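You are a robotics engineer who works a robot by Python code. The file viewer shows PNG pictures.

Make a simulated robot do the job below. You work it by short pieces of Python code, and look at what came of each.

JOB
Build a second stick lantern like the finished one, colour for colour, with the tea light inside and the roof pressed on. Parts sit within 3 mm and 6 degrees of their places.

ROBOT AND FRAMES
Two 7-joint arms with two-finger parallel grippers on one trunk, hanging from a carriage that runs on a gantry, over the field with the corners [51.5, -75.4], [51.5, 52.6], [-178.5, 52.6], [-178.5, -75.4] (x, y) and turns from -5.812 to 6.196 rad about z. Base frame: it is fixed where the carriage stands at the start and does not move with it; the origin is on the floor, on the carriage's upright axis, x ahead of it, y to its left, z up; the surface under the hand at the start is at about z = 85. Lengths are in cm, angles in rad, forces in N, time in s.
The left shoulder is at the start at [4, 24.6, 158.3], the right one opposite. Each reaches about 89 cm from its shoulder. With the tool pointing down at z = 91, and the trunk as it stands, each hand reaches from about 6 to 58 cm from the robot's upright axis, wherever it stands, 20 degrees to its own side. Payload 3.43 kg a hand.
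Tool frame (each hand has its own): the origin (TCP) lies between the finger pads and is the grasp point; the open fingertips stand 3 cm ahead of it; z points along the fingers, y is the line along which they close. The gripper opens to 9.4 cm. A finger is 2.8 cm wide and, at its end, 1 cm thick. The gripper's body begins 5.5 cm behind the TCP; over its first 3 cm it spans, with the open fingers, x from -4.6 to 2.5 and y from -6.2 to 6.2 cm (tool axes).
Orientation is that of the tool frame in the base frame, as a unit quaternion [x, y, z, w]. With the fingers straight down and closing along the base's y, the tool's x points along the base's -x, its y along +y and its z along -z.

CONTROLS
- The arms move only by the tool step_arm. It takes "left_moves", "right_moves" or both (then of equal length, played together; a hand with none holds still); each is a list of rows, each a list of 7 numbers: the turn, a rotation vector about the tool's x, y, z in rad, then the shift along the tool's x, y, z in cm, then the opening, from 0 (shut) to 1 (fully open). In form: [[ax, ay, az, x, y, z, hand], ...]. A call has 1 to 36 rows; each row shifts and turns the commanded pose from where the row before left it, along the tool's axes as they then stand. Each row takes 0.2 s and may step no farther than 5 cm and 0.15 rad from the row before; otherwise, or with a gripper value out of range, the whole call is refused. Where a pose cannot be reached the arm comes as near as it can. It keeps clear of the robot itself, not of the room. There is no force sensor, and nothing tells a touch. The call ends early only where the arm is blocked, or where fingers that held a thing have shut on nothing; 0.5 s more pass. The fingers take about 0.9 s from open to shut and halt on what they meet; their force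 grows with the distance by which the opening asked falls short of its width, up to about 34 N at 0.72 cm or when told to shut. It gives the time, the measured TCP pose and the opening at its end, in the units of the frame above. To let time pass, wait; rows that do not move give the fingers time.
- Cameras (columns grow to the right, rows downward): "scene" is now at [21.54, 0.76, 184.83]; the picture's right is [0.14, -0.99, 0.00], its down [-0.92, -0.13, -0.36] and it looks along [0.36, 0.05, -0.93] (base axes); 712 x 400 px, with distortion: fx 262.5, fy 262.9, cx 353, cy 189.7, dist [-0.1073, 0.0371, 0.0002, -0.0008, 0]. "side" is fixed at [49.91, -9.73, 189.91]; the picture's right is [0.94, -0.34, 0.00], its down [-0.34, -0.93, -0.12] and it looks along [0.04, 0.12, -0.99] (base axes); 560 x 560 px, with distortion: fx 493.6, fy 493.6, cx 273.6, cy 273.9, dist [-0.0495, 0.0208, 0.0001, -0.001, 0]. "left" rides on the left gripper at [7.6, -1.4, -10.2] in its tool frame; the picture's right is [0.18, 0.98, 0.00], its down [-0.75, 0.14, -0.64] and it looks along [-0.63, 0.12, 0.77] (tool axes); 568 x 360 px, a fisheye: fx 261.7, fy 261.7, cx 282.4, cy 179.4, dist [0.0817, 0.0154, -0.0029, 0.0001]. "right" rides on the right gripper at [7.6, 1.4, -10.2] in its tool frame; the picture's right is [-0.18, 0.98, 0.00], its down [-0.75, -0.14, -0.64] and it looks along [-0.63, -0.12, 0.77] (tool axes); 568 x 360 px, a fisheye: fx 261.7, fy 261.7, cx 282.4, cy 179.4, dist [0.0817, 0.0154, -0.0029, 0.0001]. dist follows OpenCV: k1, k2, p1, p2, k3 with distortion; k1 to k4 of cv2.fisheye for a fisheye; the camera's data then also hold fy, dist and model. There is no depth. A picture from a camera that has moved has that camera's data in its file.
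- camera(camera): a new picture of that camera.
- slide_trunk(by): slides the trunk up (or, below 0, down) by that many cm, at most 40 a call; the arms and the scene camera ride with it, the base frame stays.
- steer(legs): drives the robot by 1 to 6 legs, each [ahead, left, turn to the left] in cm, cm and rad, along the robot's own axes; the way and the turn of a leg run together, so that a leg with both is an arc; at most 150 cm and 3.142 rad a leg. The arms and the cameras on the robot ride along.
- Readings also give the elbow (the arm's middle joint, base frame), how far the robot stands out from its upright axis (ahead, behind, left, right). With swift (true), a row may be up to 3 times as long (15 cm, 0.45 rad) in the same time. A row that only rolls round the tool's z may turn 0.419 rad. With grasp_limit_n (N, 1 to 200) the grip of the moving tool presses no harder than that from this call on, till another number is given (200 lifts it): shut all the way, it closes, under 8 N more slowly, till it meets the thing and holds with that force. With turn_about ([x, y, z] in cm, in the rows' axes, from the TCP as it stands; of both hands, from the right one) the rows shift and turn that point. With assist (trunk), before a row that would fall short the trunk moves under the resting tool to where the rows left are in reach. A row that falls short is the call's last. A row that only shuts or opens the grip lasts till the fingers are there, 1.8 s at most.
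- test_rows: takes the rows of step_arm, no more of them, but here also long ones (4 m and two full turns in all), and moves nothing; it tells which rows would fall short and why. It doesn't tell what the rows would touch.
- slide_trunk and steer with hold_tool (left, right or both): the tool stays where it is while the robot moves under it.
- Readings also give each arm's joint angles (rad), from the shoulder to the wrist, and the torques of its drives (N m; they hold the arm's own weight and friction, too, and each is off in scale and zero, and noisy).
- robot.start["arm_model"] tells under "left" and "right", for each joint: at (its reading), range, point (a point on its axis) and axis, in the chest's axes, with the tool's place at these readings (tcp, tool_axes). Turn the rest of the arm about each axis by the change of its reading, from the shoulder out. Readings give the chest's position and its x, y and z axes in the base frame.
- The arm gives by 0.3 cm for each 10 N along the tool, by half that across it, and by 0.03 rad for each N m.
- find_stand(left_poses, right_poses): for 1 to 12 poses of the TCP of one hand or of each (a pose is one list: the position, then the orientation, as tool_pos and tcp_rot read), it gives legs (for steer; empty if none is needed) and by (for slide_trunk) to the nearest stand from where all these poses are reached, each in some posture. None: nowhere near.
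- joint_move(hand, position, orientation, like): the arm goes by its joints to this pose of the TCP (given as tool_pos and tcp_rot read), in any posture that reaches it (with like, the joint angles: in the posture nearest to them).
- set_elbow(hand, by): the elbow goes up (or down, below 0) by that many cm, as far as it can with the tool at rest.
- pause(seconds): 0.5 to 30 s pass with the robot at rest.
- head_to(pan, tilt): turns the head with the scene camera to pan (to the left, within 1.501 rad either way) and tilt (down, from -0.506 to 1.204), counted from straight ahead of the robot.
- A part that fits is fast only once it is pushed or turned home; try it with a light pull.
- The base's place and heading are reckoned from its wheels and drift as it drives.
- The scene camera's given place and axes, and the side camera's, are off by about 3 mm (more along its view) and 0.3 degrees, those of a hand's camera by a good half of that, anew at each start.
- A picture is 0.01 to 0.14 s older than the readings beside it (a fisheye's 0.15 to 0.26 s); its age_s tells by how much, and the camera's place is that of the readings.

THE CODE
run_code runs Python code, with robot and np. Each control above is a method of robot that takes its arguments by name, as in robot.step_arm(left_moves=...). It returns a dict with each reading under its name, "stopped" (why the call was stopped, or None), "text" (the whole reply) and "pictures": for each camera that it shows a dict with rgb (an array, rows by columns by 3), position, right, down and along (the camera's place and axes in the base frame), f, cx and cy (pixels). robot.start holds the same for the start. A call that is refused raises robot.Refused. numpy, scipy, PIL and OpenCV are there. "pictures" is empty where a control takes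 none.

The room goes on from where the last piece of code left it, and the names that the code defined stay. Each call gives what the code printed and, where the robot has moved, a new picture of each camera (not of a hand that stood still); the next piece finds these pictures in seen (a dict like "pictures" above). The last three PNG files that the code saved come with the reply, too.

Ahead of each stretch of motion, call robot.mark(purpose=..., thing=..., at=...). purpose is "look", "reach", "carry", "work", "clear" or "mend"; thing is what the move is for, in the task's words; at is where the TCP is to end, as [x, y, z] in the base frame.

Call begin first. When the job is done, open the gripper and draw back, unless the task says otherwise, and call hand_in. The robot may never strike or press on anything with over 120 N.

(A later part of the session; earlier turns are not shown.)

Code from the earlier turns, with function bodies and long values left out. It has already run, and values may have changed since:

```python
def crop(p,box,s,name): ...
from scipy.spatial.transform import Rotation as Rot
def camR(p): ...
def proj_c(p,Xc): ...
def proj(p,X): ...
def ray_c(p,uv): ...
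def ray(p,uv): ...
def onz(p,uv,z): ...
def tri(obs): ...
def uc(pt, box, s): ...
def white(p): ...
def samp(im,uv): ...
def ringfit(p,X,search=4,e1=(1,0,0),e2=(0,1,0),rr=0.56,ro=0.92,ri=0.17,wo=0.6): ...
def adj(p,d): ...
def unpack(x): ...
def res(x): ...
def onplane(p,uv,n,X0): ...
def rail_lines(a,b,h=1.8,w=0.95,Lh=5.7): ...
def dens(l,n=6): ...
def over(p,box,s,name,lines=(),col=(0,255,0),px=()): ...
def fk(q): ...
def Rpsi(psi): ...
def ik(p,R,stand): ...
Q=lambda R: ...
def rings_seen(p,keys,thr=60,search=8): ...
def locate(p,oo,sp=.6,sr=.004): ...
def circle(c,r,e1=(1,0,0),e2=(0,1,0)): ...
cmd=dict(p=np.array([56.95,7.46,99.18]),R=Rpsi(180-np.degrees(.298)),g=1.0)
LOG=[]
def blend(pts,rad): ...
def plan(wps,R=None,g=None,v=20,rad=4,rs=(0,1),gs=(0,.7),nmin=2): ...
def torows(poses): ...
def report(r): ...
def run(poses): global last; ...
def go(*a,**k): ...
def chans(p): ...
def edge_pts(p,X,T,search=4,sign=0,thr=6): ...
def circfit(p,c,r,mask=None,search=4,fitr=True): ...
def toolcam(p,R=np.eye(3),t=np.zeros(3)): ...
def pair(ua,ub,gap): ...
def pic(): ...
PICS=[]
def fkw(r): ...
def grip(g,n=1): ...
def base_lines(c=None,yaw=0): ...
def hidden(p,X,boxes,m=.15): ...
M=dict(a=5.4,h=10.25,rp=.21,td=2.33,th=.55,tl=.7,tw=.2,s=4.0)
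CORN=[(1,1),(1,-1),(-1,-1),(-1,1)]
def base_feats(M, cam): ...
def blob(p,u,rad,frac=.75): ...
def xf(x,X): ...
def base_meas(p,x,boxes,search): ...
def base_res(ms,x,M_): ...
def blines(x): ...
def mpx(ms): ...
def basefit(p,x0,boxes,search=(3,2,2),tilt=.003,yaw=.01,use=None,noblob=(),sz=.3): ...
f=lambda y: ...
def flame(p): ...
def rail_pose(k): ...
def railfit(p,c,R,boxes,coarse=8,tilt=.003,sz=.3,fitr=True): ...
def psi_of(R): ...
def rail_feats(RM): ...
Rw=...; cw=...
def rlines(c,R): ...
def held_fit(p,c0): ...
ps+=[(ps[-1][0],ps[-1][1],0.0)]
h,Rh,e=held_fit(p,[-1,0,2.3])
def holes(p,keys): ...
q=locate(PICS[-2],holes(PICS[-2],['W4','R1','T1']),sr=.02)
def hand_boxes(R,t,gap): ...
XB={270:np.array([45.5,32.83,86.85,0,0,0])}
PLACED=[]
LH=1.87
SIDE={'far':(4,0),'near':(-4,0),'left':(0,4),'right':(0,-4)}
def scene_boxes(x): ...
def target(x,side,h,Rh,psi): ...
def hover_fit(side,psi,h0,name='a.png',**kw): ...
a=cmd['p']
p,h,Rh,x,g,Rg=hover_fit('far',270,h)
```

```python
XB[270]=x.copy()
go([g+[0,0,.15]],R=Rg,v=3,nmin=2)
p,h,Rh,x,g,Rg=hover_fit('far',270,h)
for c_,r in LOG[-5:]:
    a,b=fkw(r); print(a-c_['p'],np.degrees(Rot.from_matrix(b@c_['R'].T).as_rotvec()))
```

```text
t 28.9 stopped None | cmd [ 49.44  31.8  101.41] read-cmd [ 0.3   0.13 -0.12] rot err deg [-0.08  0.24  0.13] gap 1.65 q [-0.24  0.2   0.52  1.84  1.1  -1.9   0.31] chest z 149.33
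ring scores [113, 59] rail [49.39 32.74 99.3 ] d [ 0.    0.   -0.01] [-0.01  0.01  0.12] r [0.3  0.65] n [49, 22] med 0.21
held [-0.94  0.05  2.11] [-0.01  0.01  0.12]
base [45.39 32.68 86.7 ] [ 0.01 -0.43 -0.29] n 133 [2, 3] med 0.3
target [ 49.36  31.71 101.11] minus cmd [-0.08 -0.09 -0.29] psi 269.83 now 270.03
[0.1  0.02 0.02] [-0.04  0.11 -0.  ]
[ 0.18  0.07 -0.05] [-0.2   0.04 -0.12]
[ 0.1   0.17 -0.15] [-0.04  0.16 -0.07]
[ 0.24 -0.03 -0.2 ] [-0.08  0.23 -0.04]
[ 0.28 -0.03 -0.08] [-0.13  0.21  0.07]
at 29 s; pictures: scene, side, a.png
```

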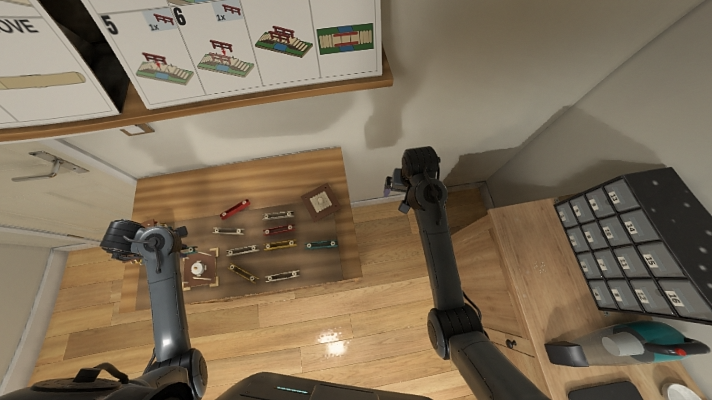

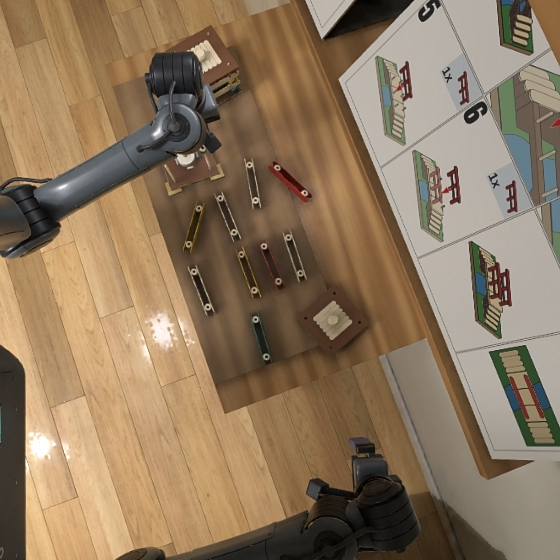

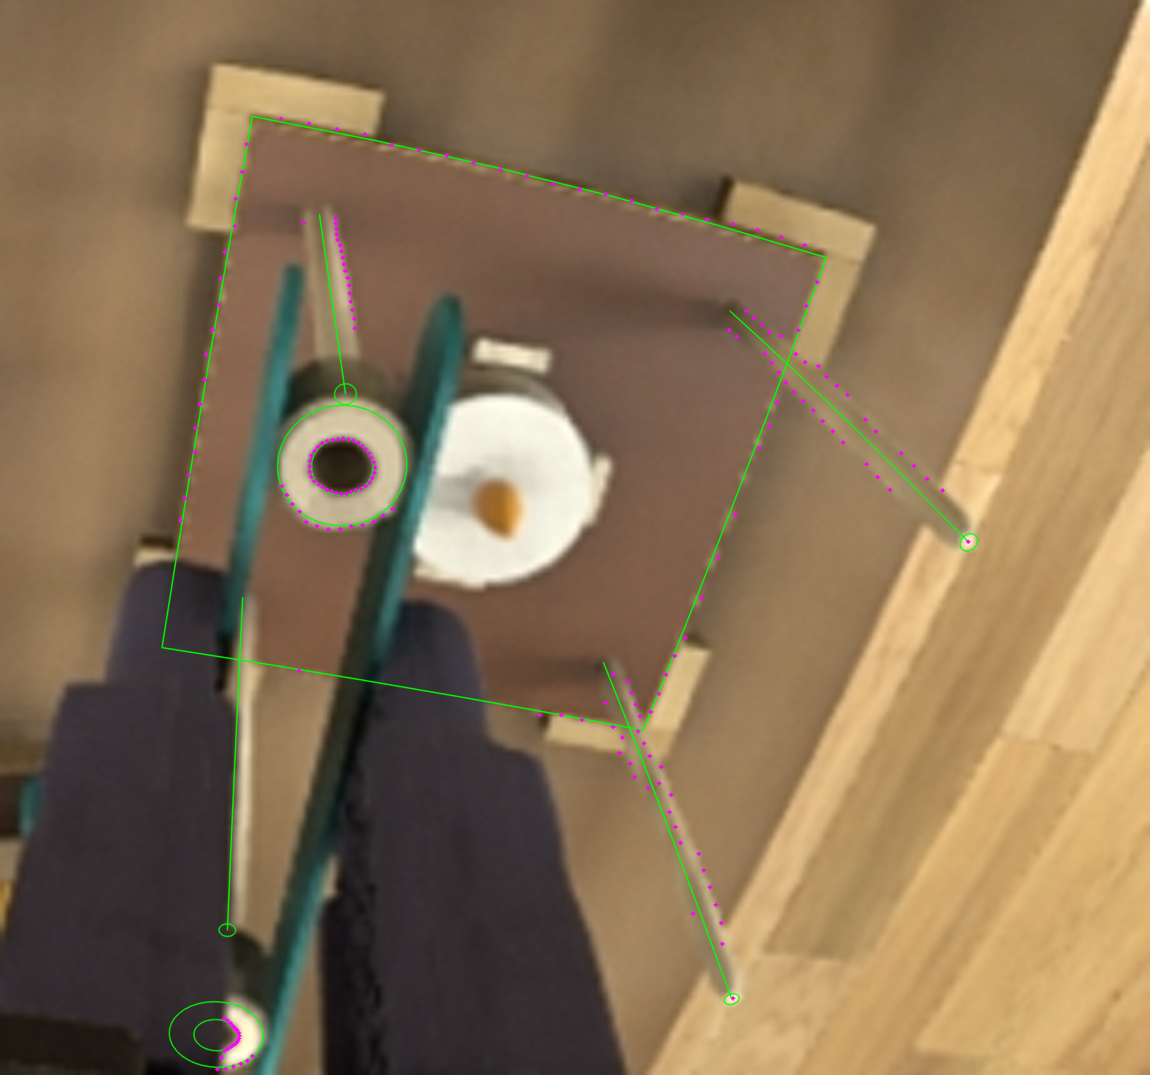

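```python
XB[270]=x.copy()
go([cmd['p']+[-.05,-.06,-.25],cmd['p']+[-.05,-.06,-1.0]],v=2.5,rad=.2,nmin=3)
p,h,Rh,x,g,Rg=hover_fit('far',270,h)
```

```text
t 29.8 stopped None | cmd [ 49.39  31.74 100.41] read-cmd [ 0.19  0.18 -0.05] rot err deg [-0.08  0.24  0.13] gap 1.65 q [-0.23  0.17  0.54  1.81  1.11 -1.87  0.28] chest z 149.33
ring scores [118, 58] rail [49.34 32.69 98.29] d [-0.   -0.    0.01] [-0.01  0.01  0.13] r [0.3  0.66] n [49, 22] med 0.23
held [-0.95  0.05  2.12] [-0.01  0.01  0.13]
base [45.44 32.74 86.61] [ 0.02 -0.29 -0.26] n 126 [2, 3] med 0.39
target [ 49.43  31.77 101.02] minus cmd [0.04 0.03 0.61] psi 269.87 now 270.03
at 30 s; pictures: scene, left, side, a.png
```

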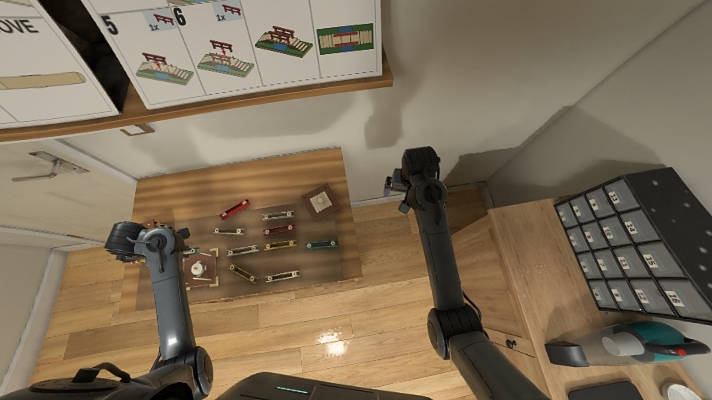

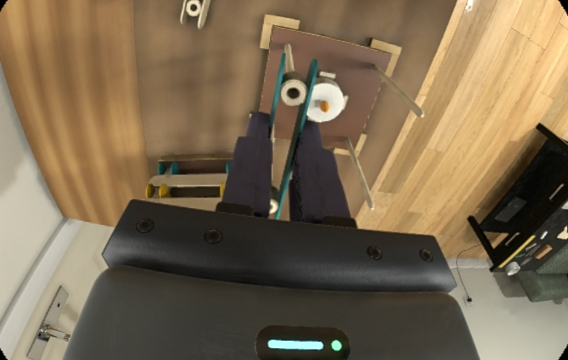

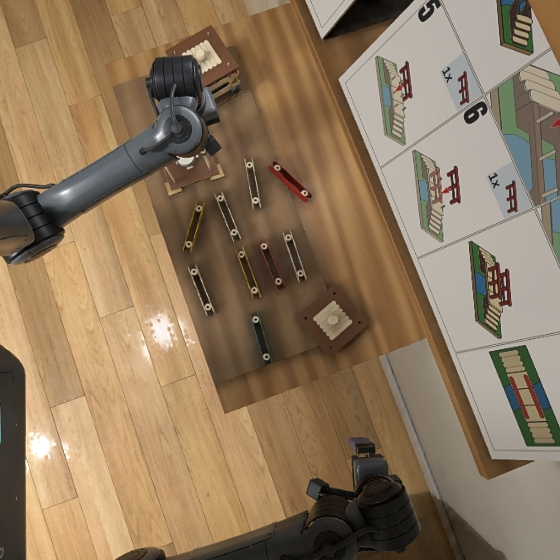

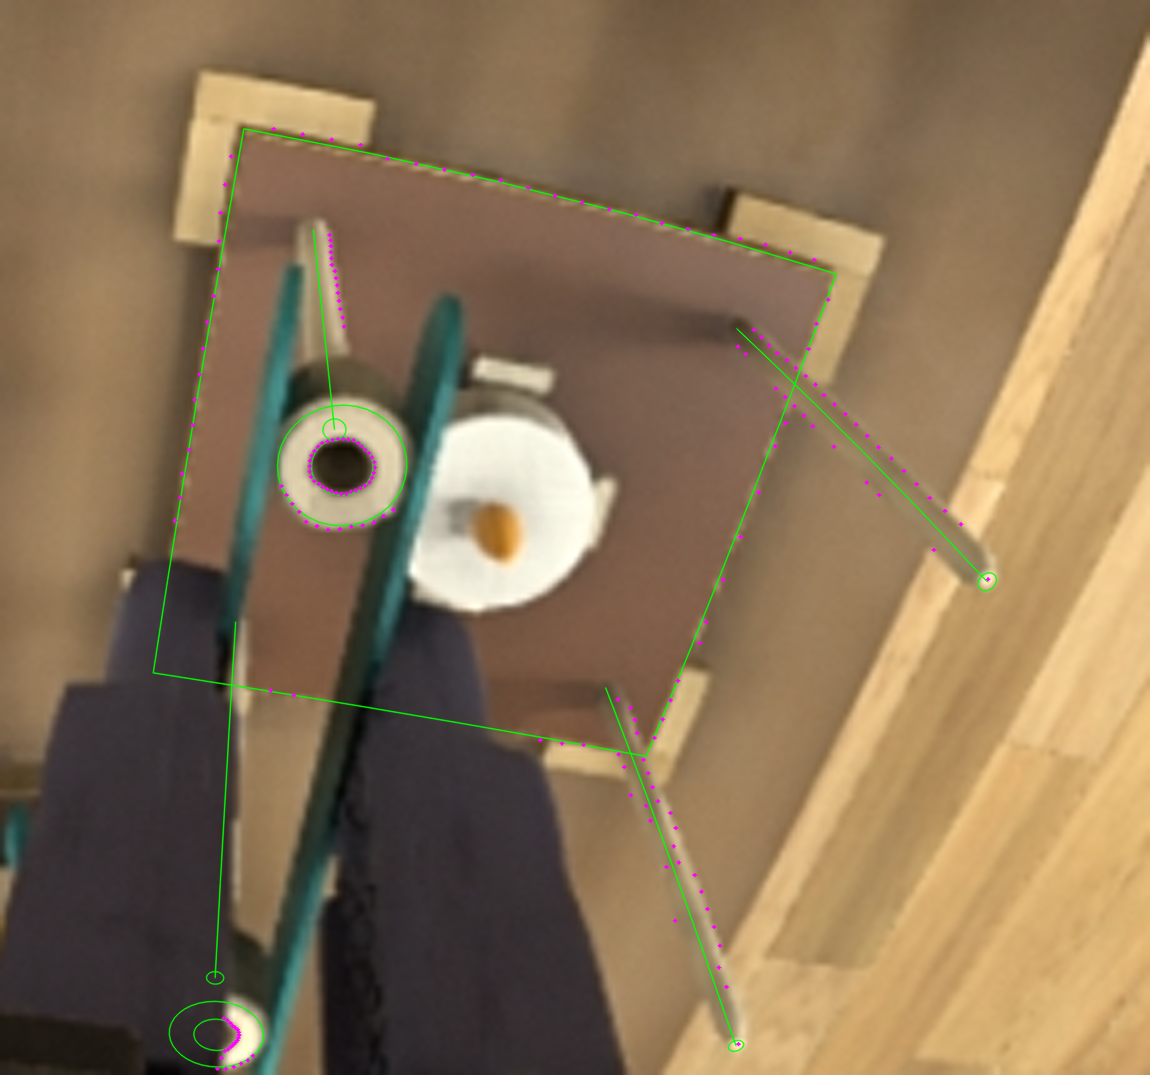

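```python
XB[270]=np.array([45.44,32.76,86.75,0,-.005,-.003])
go([(49.45,31.80,92.3)],v=7)
p,h,Rh,x,g,Rg=hover_fit('far',270,h)
print(circfit(p,[x[0],x[1],x[2]+1.7],1.9,mask=lambda a:(a>100)&(a<300))[:3])
```

```text
t 32.0 stopped None | cmd [49.45 31.8  92.3 ] read-cmd [ 0.27  0.15 -0.2 ] rot err deg [-0.08  0.24  0.13] gap 1.65 q [ 0.01 -0.04  0.8   1.57  1.03 -1.53  0.04] chest z 149.33
ring scores [66, 40] rail [49.4  32.78 90.19] d [-0.04 -0.   -0.  ] [-0.    0.    0.36] r [0.35 0.64] n [34, 20] med 0.15
held [-0.98  0.04  2.11] [-0.    0.    0.36]
base [45.45 32.76 86.79] [ 0.5  -0.12 -0.62] n 107 [1, 2] med 0.34
target [ 49.47  31.64 101.18] minus cmd [ 0.02 -0.16  8.88] psi 269.74 now 270.03
(array([45.3 , 32.86, 88.49]), np.float64(1.8985572449613137), np.float64(0.10794230134066322))
at 32 s; pictures: scene, left, side, a.png
```

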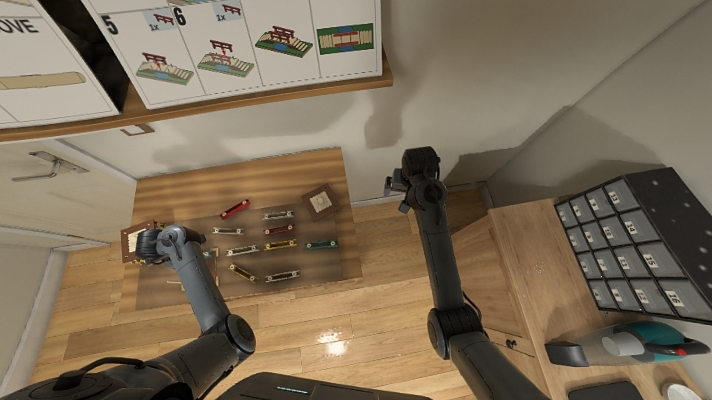

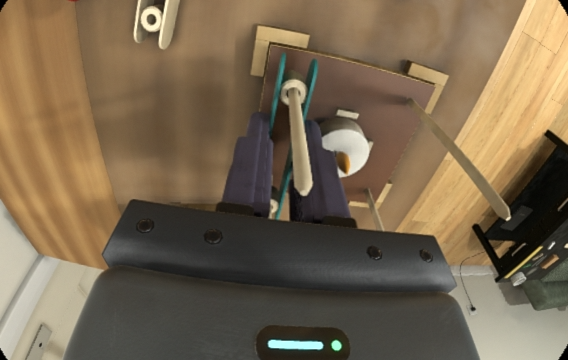

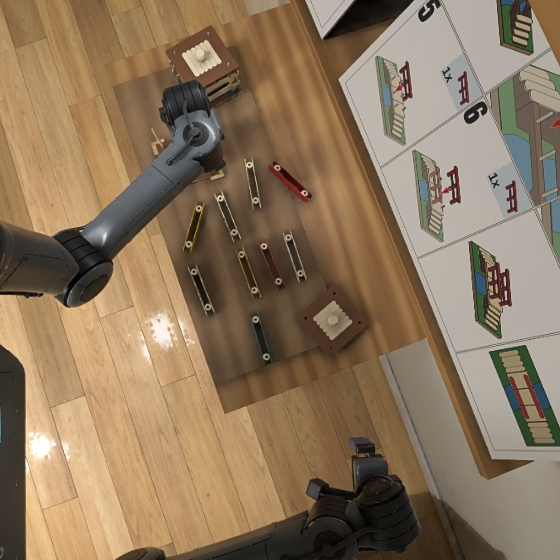

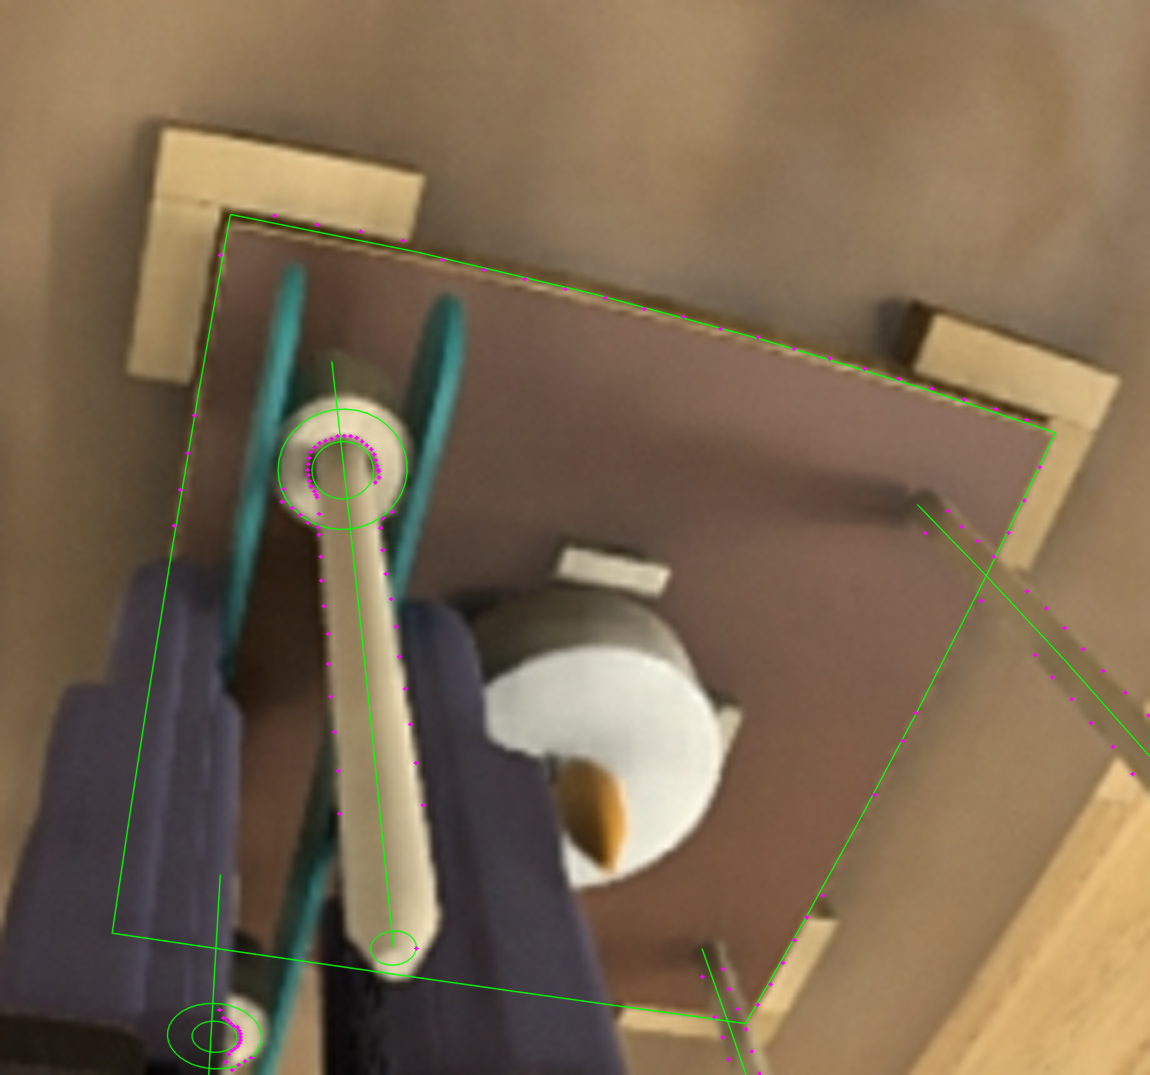

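```python
go([(49.47,31.78,91.05)],v=4,nmin=3)
robot.mark(purpose="clear",thing="first teal rail",at=[49.5,31.8,102])
run(grip(.24))
p=pic(); h2,Rh2,e=held_fit(p,h+[0,0,.4]); crop(p,(220,20,440,225),5,'a.png')
```

```text
t 32.8 stopped None | cmd [49.47 31.78 91.05] read-cmd [ 0.1   0.   -0.07] rot err deg [ 0.16  0.16 -0.11] gap 1.65 q [ 0.05 -0.07  0.86  1.54  0.99 -1.47  0.02] chest z 149.33
t 33.8 stopped None | cmd [49.47 31.78 91.05] read-cmd [ 0.02 -0.03 -0.1 ] rot err deg [ 0.16 -0.16 -0.28] gap 2.53 q [ 0.05 -0.08  0.87  1.54  0.98 -1.46  0.02] chest z 149.33
ring scores [69, 74] rail [49.4  32.8  88.78] d [-0.03  0.03 -0.25] [-0.    0.01  0.09] r [0.35 0.63] n [38, 21] med 0.13
held [-1.02  0.07  2.27] [-0.    0.01  0.09]
at 34 s; pictures: scene, left, side, a.png
```

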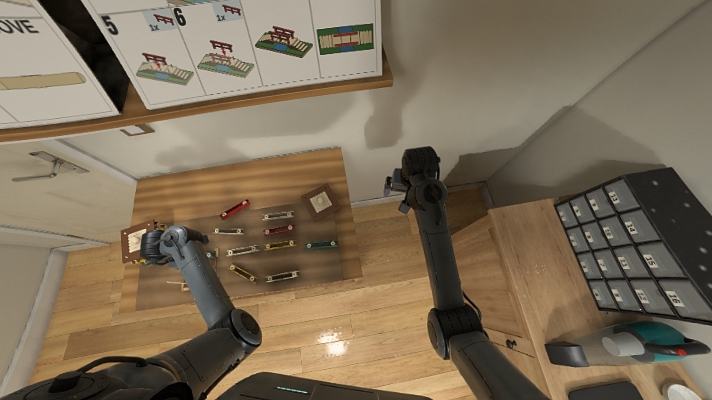

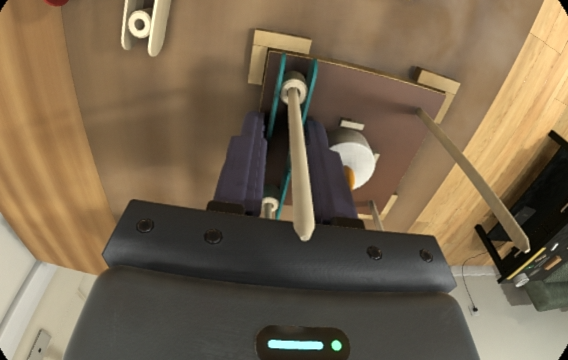

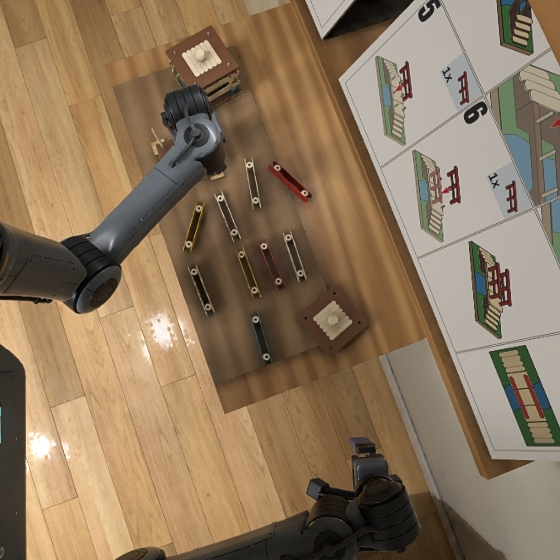

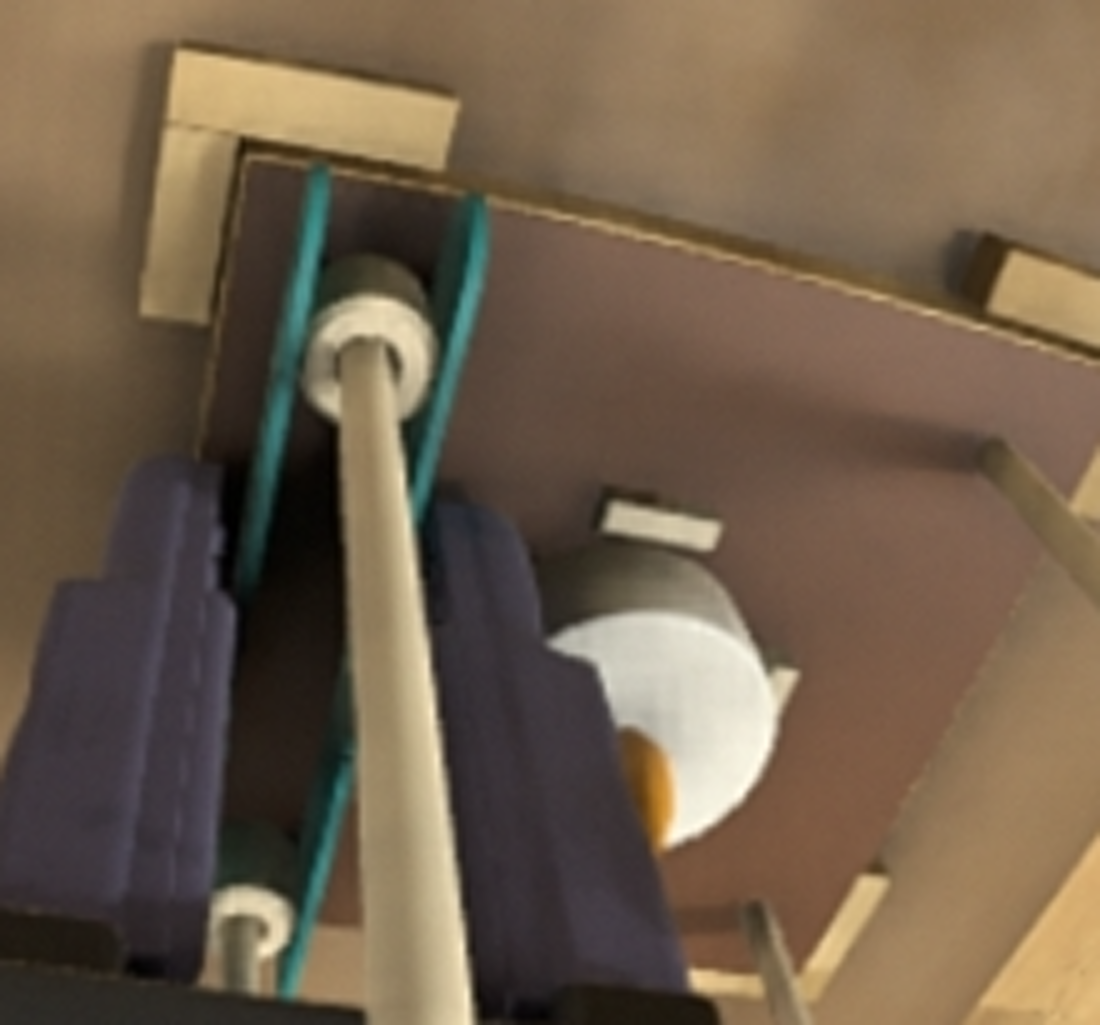

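```python
PLACED.append(('far',0))
OFF=np.array([-.12,.22,-.1])
def approach(k,thing,off=0.,flip=False):
    c,psi=rail_pose(k); R=Rpsi(psi); g=c+off*R[:,0]; a=cmd['p'].copy()
    robot.mark(purpose="reach",thing=thing,at=[float(g[0]),float(g[1]),89.7])
    d=np.linalg.norm(g[:2]-a[:2])
    if d>22: wp=[(a[0],a[1],102.6),(*(a[:2]+(g[:2]-a[:2])*13/d),102),(g[0],g[1],96.5),(g[0],g[1],92.1)]; rad=[2,5,4]
    else: wp=[(a[0],a[1],102.6),(g[0],g[1],102.6),(g[0],g[1],92.1)]; rad=[2,4]
    Lp=sum(np.linalg.norm(np.diff(np.array([a]+wp),axis=0),axis=1)); s0=(100.6-a[2])/Lp
    ps=plan(wp,R=R,g=.38,rad=rad,rs=(s0*1.06,.93),gs=(s0*.6,.7))
    t=robot.test_rows(left_moves=torows(ps))['text']; assert 'every row' in t,t
    run(ps)
    p=pic(); cw,Rw,e=railfit(p,c,R,hand_boxes(cmd['R'],cmd['p'],3.55))
    over(p,(200,10,380,225),4,'a.png',rlines(cw,Rw),px=e)
    return cw,Rw
cw,Rw=approach('T2','second teal rail',off=1.0)
```

```text
t 37.5 stopped None | cmd [ 47.31 -10.08  92.1 ] read-cmd [-0.04  0.11 -0.11] rot err deg [-0.16  0.17  0.21] gap 3.43 q [-0.12  0.01 -0.52  1.65  0.95 -1.52  1.38] chest z 149.26
ring scores [94, 98] rail [47.6  -9.13 87.13] d [ 0.03 -0.23  0.39] [0.   0.06 0.41] r [0.29 0.64] n [49, 49] med 0.11
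at 38 s; pictures: scene, left, side, a.png
```

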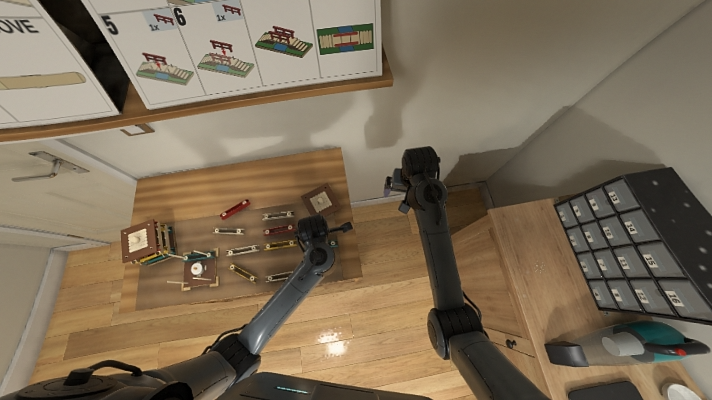

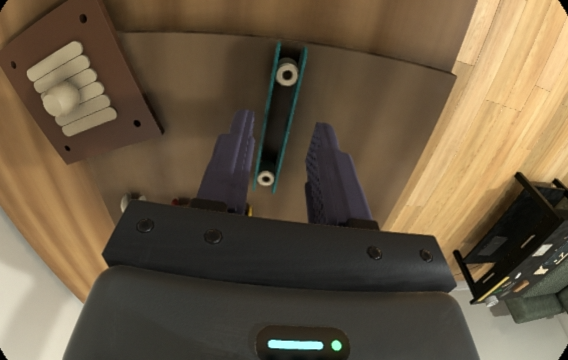

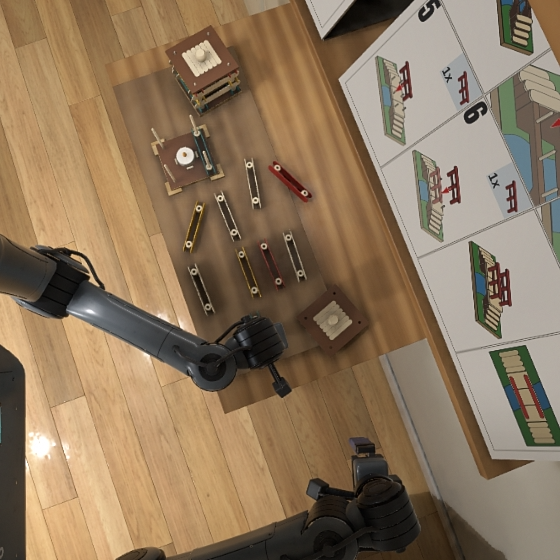

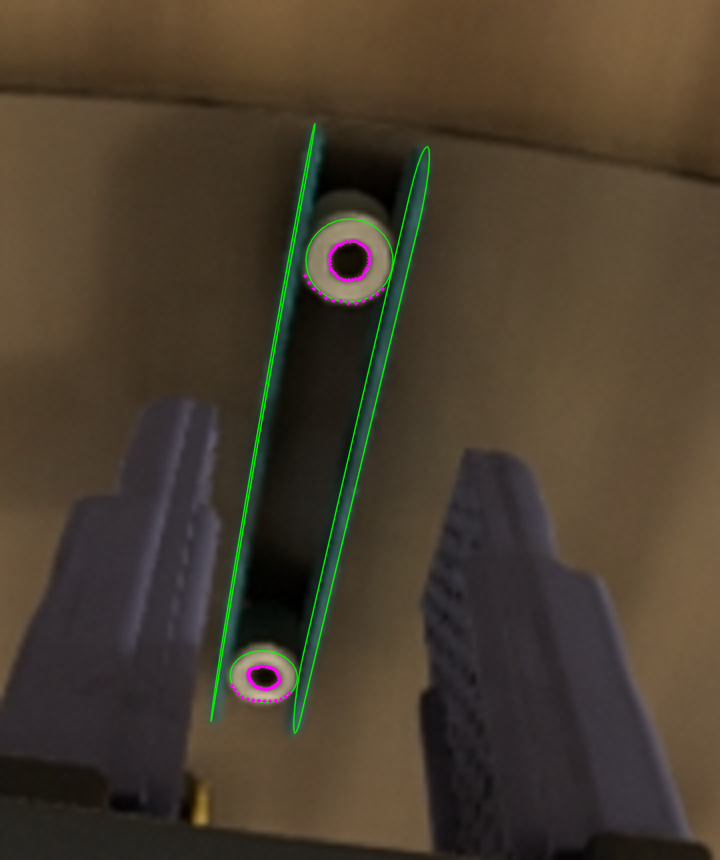

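```python
def pick(cw,Rw,off=0.,dz=2.33):
    g=cw+off*Rw[:,0]-.05*Rw[:,1]
    assert np.linalg.norm(g[:2]-cmd['p'][:2])<.7 and abs(cw[2]-87.4)<.45
    ps=plan([(g[0],g[1],cw[2]+dz)],R=Rpsi(psi_of(Rw)+.1),v=6,nmin=3); ps+=[(ps[-1][0],ps[-1][1],0.0)]
    r=run(ps); assert 1.45<r['left_finger_gap']<1.8
    p=pic(); h,Rh,e=held_fit(p,[-off,0.05,dz-.1]); assert abs(h[0]+off)<.35 and abs(h[1])<.2
    return h,Rh
def carry(side,psi,h,Rh,thing,ly,bias=(0,0)):
    g,Rg=target(XB[psi],side,h,Rh,psi); g[:2]+=bias; a=cmd['p'].copy()
    robot.mark(purpose="carry",thing=thing,at=[float(g[0]),float(g[1]),float(g[2]-M['h']+ly*LH)])
    d=np.linalg.norm(g[:2]-a[:2]); zt=g[2]+2.0
    if d>22: wp=[(a[0],a[1],96),(*(g[:2]+(a[:2]-g[:2])*15/d),zt),(g[0],g[1],zt),(g[0],g[1],g[2]+.4)]; rad=[3.5,5,1.3]
    else: wp=[(a[0],a[1],zt),(g[0],g[1],zt),(g[0],g[1],g[2]+.4)]; rad=[3,1.3]
    ps=plan(wp,R=Rg,rad=rad,rs=(.1,.9))
    t=robot.test_rows(left_moves=torows(ps))['text']; assert 'every row' in t,t
    clearance(ps,h,Rh)
    run(ps)
def clearance(ps,h,Rh):
    pts=np.array([[x_,y_,1.75] for x_ in np.linspace(-5.7,5.7,20) for y_ in(-.85,.85)])@Rh.T+h; m=9
    posts=np.array([[45.5+4*a,32.7+4*b] for a,b in CORN]); prev=(cmd['p'],cmd['R'])
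    for q,R,_ in ps[:-2]:
        for w in(.33,.66,1):
            X=(1-w)*(prev[0]+pts@prev[1].T)+w*(q+pts@R.T); dxy=np.linalg.norm(X[:,None,:2]-posts[None],axis=2).min(1)
            m=min(m,np.hypot(dxy,np.maximum(0,X[:,2]-97.35)).min())
        prev=(q,R)
    print('least distance to posts on the way',round(m,2)); assert m>1.0
h,Rh=pick(cw,Rw,off=1.0)
carry('near',270,h,Rh,'second teal rail',0)
p,h,Rh,x,g,Rg=hover_fit('near',270,h)
```

```text
t 40.0 stopped None | cmd [ 47.58 -10.13  89.46] read-cmd [0.05 0.11 0.03] rot err deg [-0.07  0.25 -0.04] gap 1.64 q [-0.13 -0.08 -0.42  1.56  0.87 -1.42  1.33] chest z 149.26
ring scores [87, 44] rail [47.59 -9.17 87.63] d [ 0.05  0.   -0.4 ] [ 0.01  0.02 -0.05] r [0.29 0.64] n [49, 22] med 0.11
held [-0.95  0.05  1.83] [ 0.01  0.02 -0.05]
least distance to posts on the way 1.92
t 43.4 stopped None | cmd [ 41.44  31.82 101.24] read-cmd [ 0.12  0.14 -0.23] rot err deg [-0.16  0.32 -0.26] gap 1.64 q [-0.4   0.05  0.62  2.    1.13 -1.87  0.18] chest z 149.21
ring scores [125, 54] rail [41.38 32.8  99.34] d [-0.03  0.01  0.07] [-0.    0.02 -0.09] r [0.29 0.64] n [49, 22] med 0.1
held [-0.98  0.06  1.9 ] [-0.    0.02 -0.09]
base [45.5  32.75 86.88] [ 0.14 -0.23  0.02] n 118 [0, 1] med 0.2
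target [ 41.52  31.74 101.03] minus cmd [ 0.08 -0.08 -0.2 ] psi 269.93 now 269.78
at 43 s; pictures: scene, left, side, a.png
```

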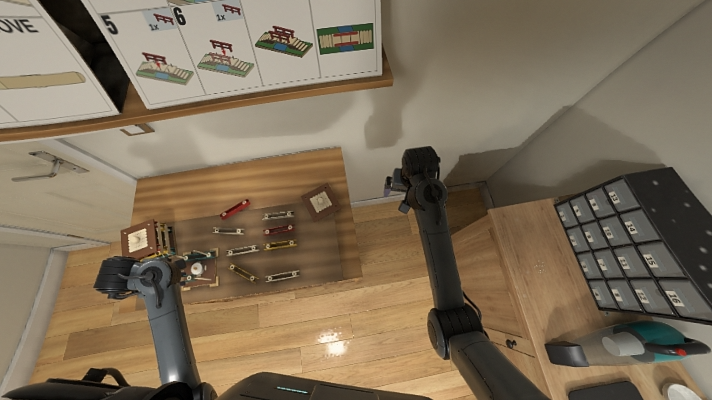

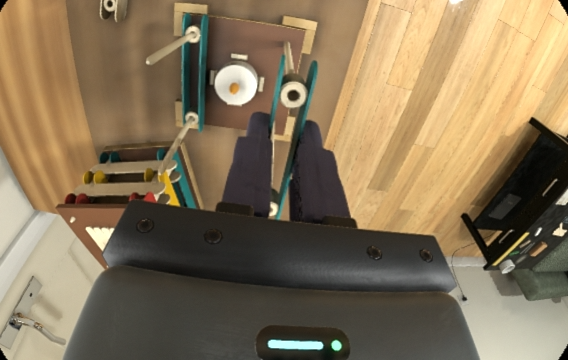

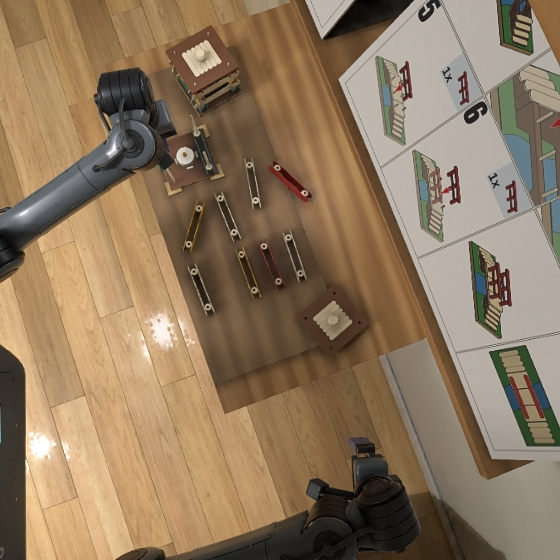

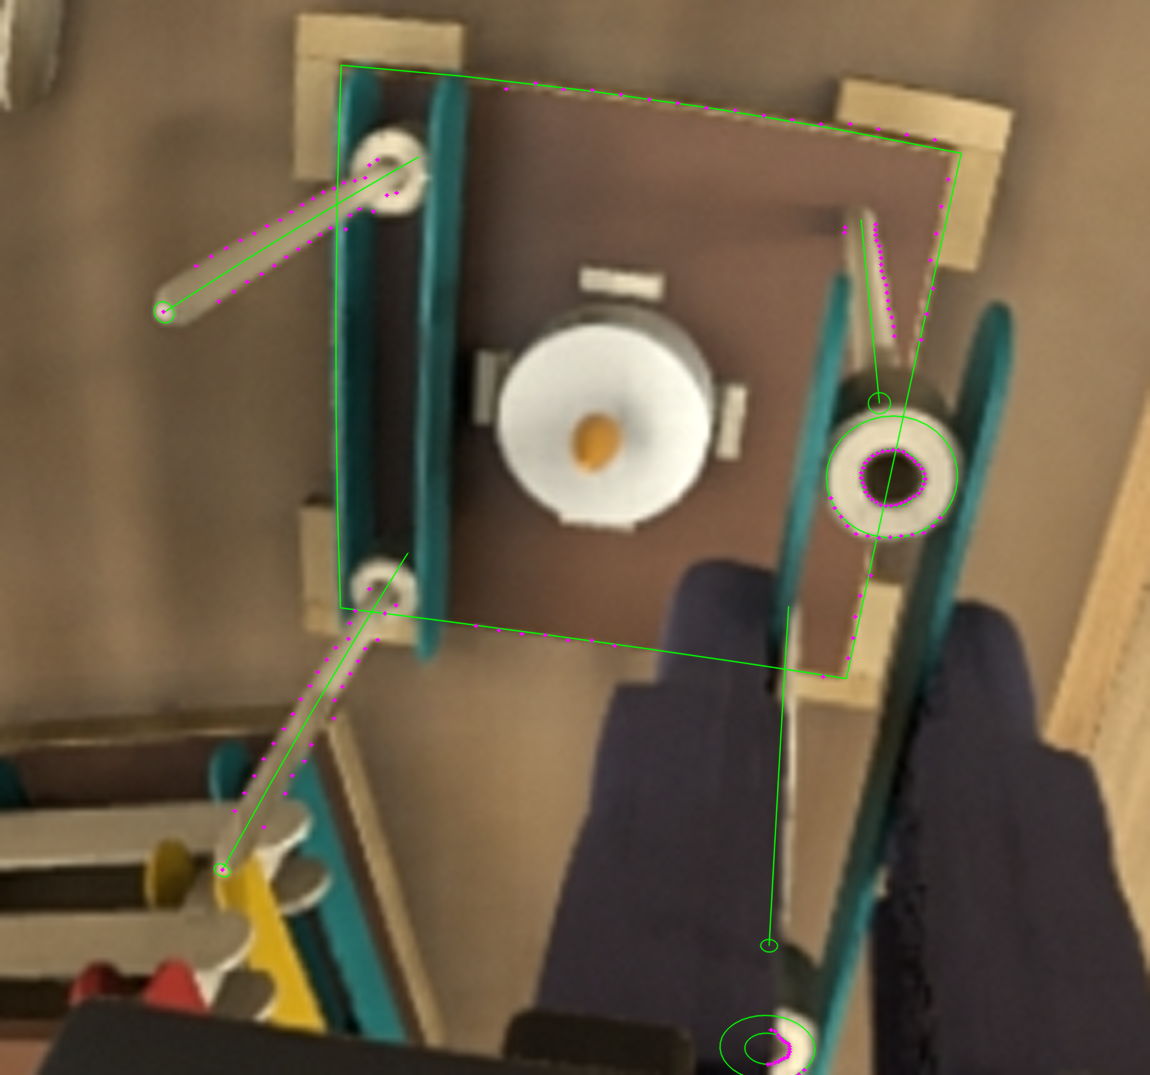

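```python
print('tea',circfit(p,[x[0],x[1],x[2]+1.7],1.9)[:3])
def settle(ps): return ps+ps[-1:]
def engage(side,psi,h,g,Rg,k=.8):
    a=cmd['p'].copy(); xy=a[:2]+k*(g[:2]-a[:2])
    run(settle(plan([(*xy,min(a[2]-.1,g[2]+.15)),(*xy,g[2]-.8)],R=Rg,v=2.5,rad=.15,nmin=3,rs=(0,.4))))
    p,h2,Rh2,x,g2,Rg2=hover_fit(side,psi,h)
    print('shift in hand',h2-h)
    assert np.linalg.norm((h2-h)[:2])<.12 and abs(h2[2]-h[2])<.2 and g2[2]-cmd['p'][2]>.45
    return h2,Rh2,x,g2,Rg2
h,Rh,x,g,Rg=engage('near',270,h,g,Rg)
xy=(g[:2]+cmd['p'][:2])/2
run(settle(plan([(*xy,92.0)],v=7)))
p=pic(); x,ms=basefit(p,x,hand_boxes(cmd['R'],cmd['p'],1.7)+scene_boxes(x),noblob=range(8)); print('tea',circfit(p,[x[0],x[1],x[2]+1.7],1.9,mask=lambda a:(a<60)|(a>250))[:3])
over(p,(70,20,350,230),4,'b.png',blines(x))
```

```text
tea (array([45.47, 32.86, 88.58]), np.float64(1.911979054300076), np.float64(0.10047594547696964))
t 44.7 stopped None | cmd [ 41.5   31.76 100.23] read-cmd [-0.    0.07 -0.17] rot err deg [0.08 0.24 0.07] gap 1.64 q [-0.38  0.03  0.63  1.98  1.13 -1.83  0.16] chest z 149.21
ring scores [132, 58] rail [41.44 32.73 98.34] d [ 0.   -0.   -0.01] [-0.    0.01 -0.06] r [0.29 0.63] n [49, 22] med 0.11
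held [-0.98  0.06  1.89] [-0.    0.01 -0.06]
base [45.5  32.67 86.98] [-0.21 -0.37 -0.21] n 113 [0, 1] med 0.19
target [ 41.49  31.75 101.12] minus cmd [-0.01 -0.01  0.88] psi 269.73 now 269.93
shift in hand [ 0.   -0.   -0.01]
t 46.8 stopped None | cmd [41.5  31.75 92.  ] read-cmd [ 0.12 -0.08 -0.1 ] rot err deg [0.08 0.24 0.07] gap 1.64 q [-0.07 -0.19  0.95  1.73  1.06 -1.5  -0.16] chest z 149.21
base [45.51 32.74 86.88] [ 0.02 -0.71  0.1 ] n 93 [] med 0.21
tea (array([45.41, 32.88, 88.58]), np.float64(1.9092467369561625), np.float64(0.10837078535118386))
at 47 s; pictures: scene, left, side, a.png, b.png
```

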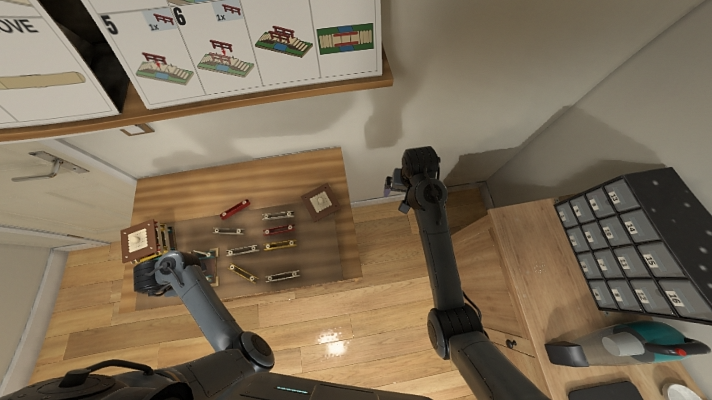

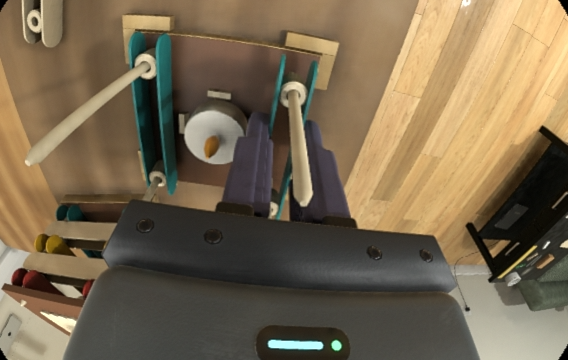

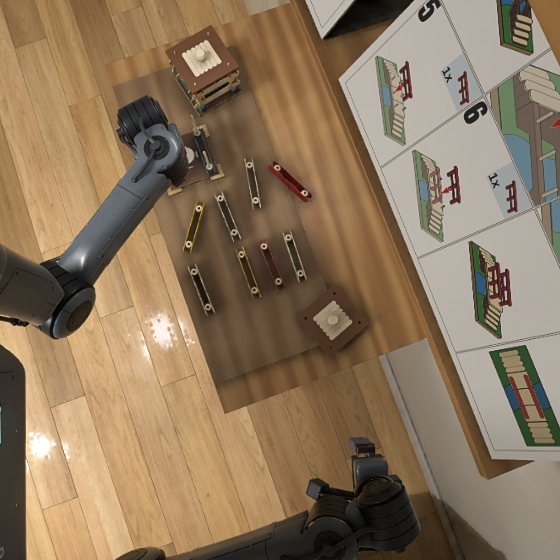

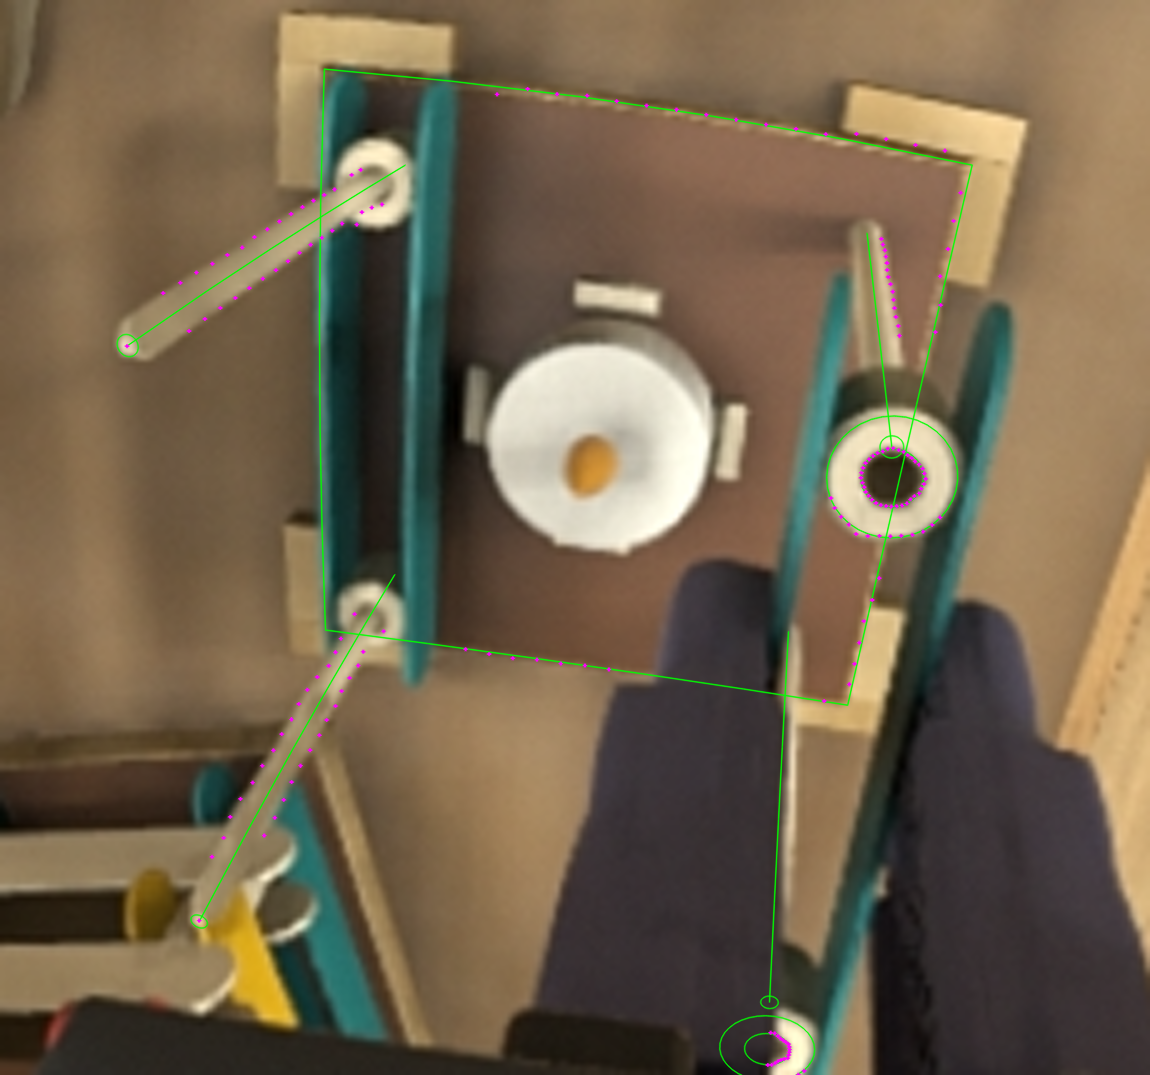

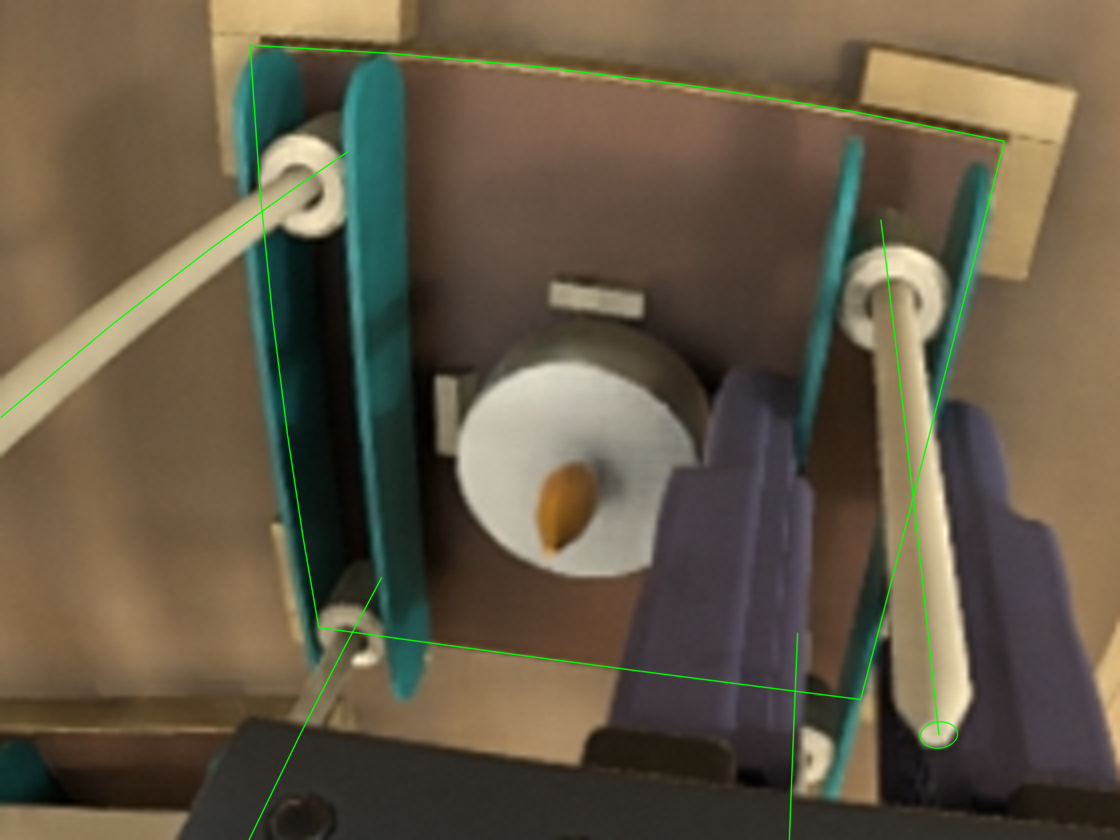

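```python
go([(41.47,31.75,91.15)],v=4,nmin=2)
robot.mark(purpose="clear",thing="second teal rail",at=[41.5,31.75,102])
r=run(grip(.225)); assert r['left_finger_gap']>1.95
p=pic(); crop(p,(70,20,350,230),4,'b.png')
PLACED.append(('near',0)); XB[270]=np.array([45.49,32.72,86.9,0,-.006,-.002])
_plan0=plan
def approach(k,thing,off=0.):
    c,psi=rail_pose(k); R=Rpsi(psi); g=c+off*R[:,0]; a=cmd['p'].copy()
    robot.mark(purpose="reach",thing=thing,at=[float(g[0]),float(g[1]),89.7])
    d=np.linalg.norm(g[:2]-a[:2])
    if d>22: wp=[(a[0],a[1],102.6),(*(a[:2]+(g[:2]-a[:2])*14/d),102.3),(g[0],g[1],96.5),(g[0],g[1],92.1)]; rad=[2,4,4]
    else: wp=[(a[0],a[1],102.6),(g[0],g[1],102.6),(g[0],g[1],92.1)]; rad=[2,4]
    Lp=sum(np.linalg.norm(np.diff(np.array([a]+wp),axis=0),axis=1)); s0=(100.6-a[2])/Lp
    ps=settle(plan(wp,R=R,g=.38,rad=rad,rs=(s0*1.06,.93),gs=(s0*.6,.7)))
    t=robot.test_rows(left_moves=torows(ps))['text']; assert 'every row' in t,t
    run(ps)
    p=pic(); cw,Rw,e=railfit(p,c,R,hand_boxes(cmd['R'],cmd['p'],3.55))
    over(p,(200,10,380,225),4,'a.png',rlines(cw,Rw),px=e)
    return cw,Rw
cw,Rw=approach('W2','first plain rail')
```

```text
t 47.7 stopped None | cmd [41.47 31.75 91.15] read-cmd [ 0.01 -0.05 -0.01] rot err deg [0.16 0.16 0.07] gap 1.64 q [-0.03 -0.21  1.    1.71  1.03 -1.46 -0.17] chest z 149.21
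t 48.8 stopped None | cmd [41.47 31.75 91.15] read-cmd [ 0.02 -0.05 -0.05] rot err deg [0.08 0.24 0.23] gap 2.62 q [-0.03 -0.21  1.    1.71  1.03 -1.46 -0.17] chest z 149.21
t 51.6 stopped None | cmd [49.48 17.68 92.1 ] read-cmd [ 0.27 -0.01 -0.09] rot err deg [ 0.16  0.33 -0.36] gap 3.61 q [-0.18 -0.13  0.37  1.75  1.   -1.51  0.51] chest z 149.21
ring scores [123, 123] rail [49.4  17.76 87.41] d [-0.08  0.08  0.11] [-0.    0.03 -0.38] r [0.28 0.66] n [49, 49] med 0.11
at 52 s; pictures: scene, left, side, b.png, a.png
```

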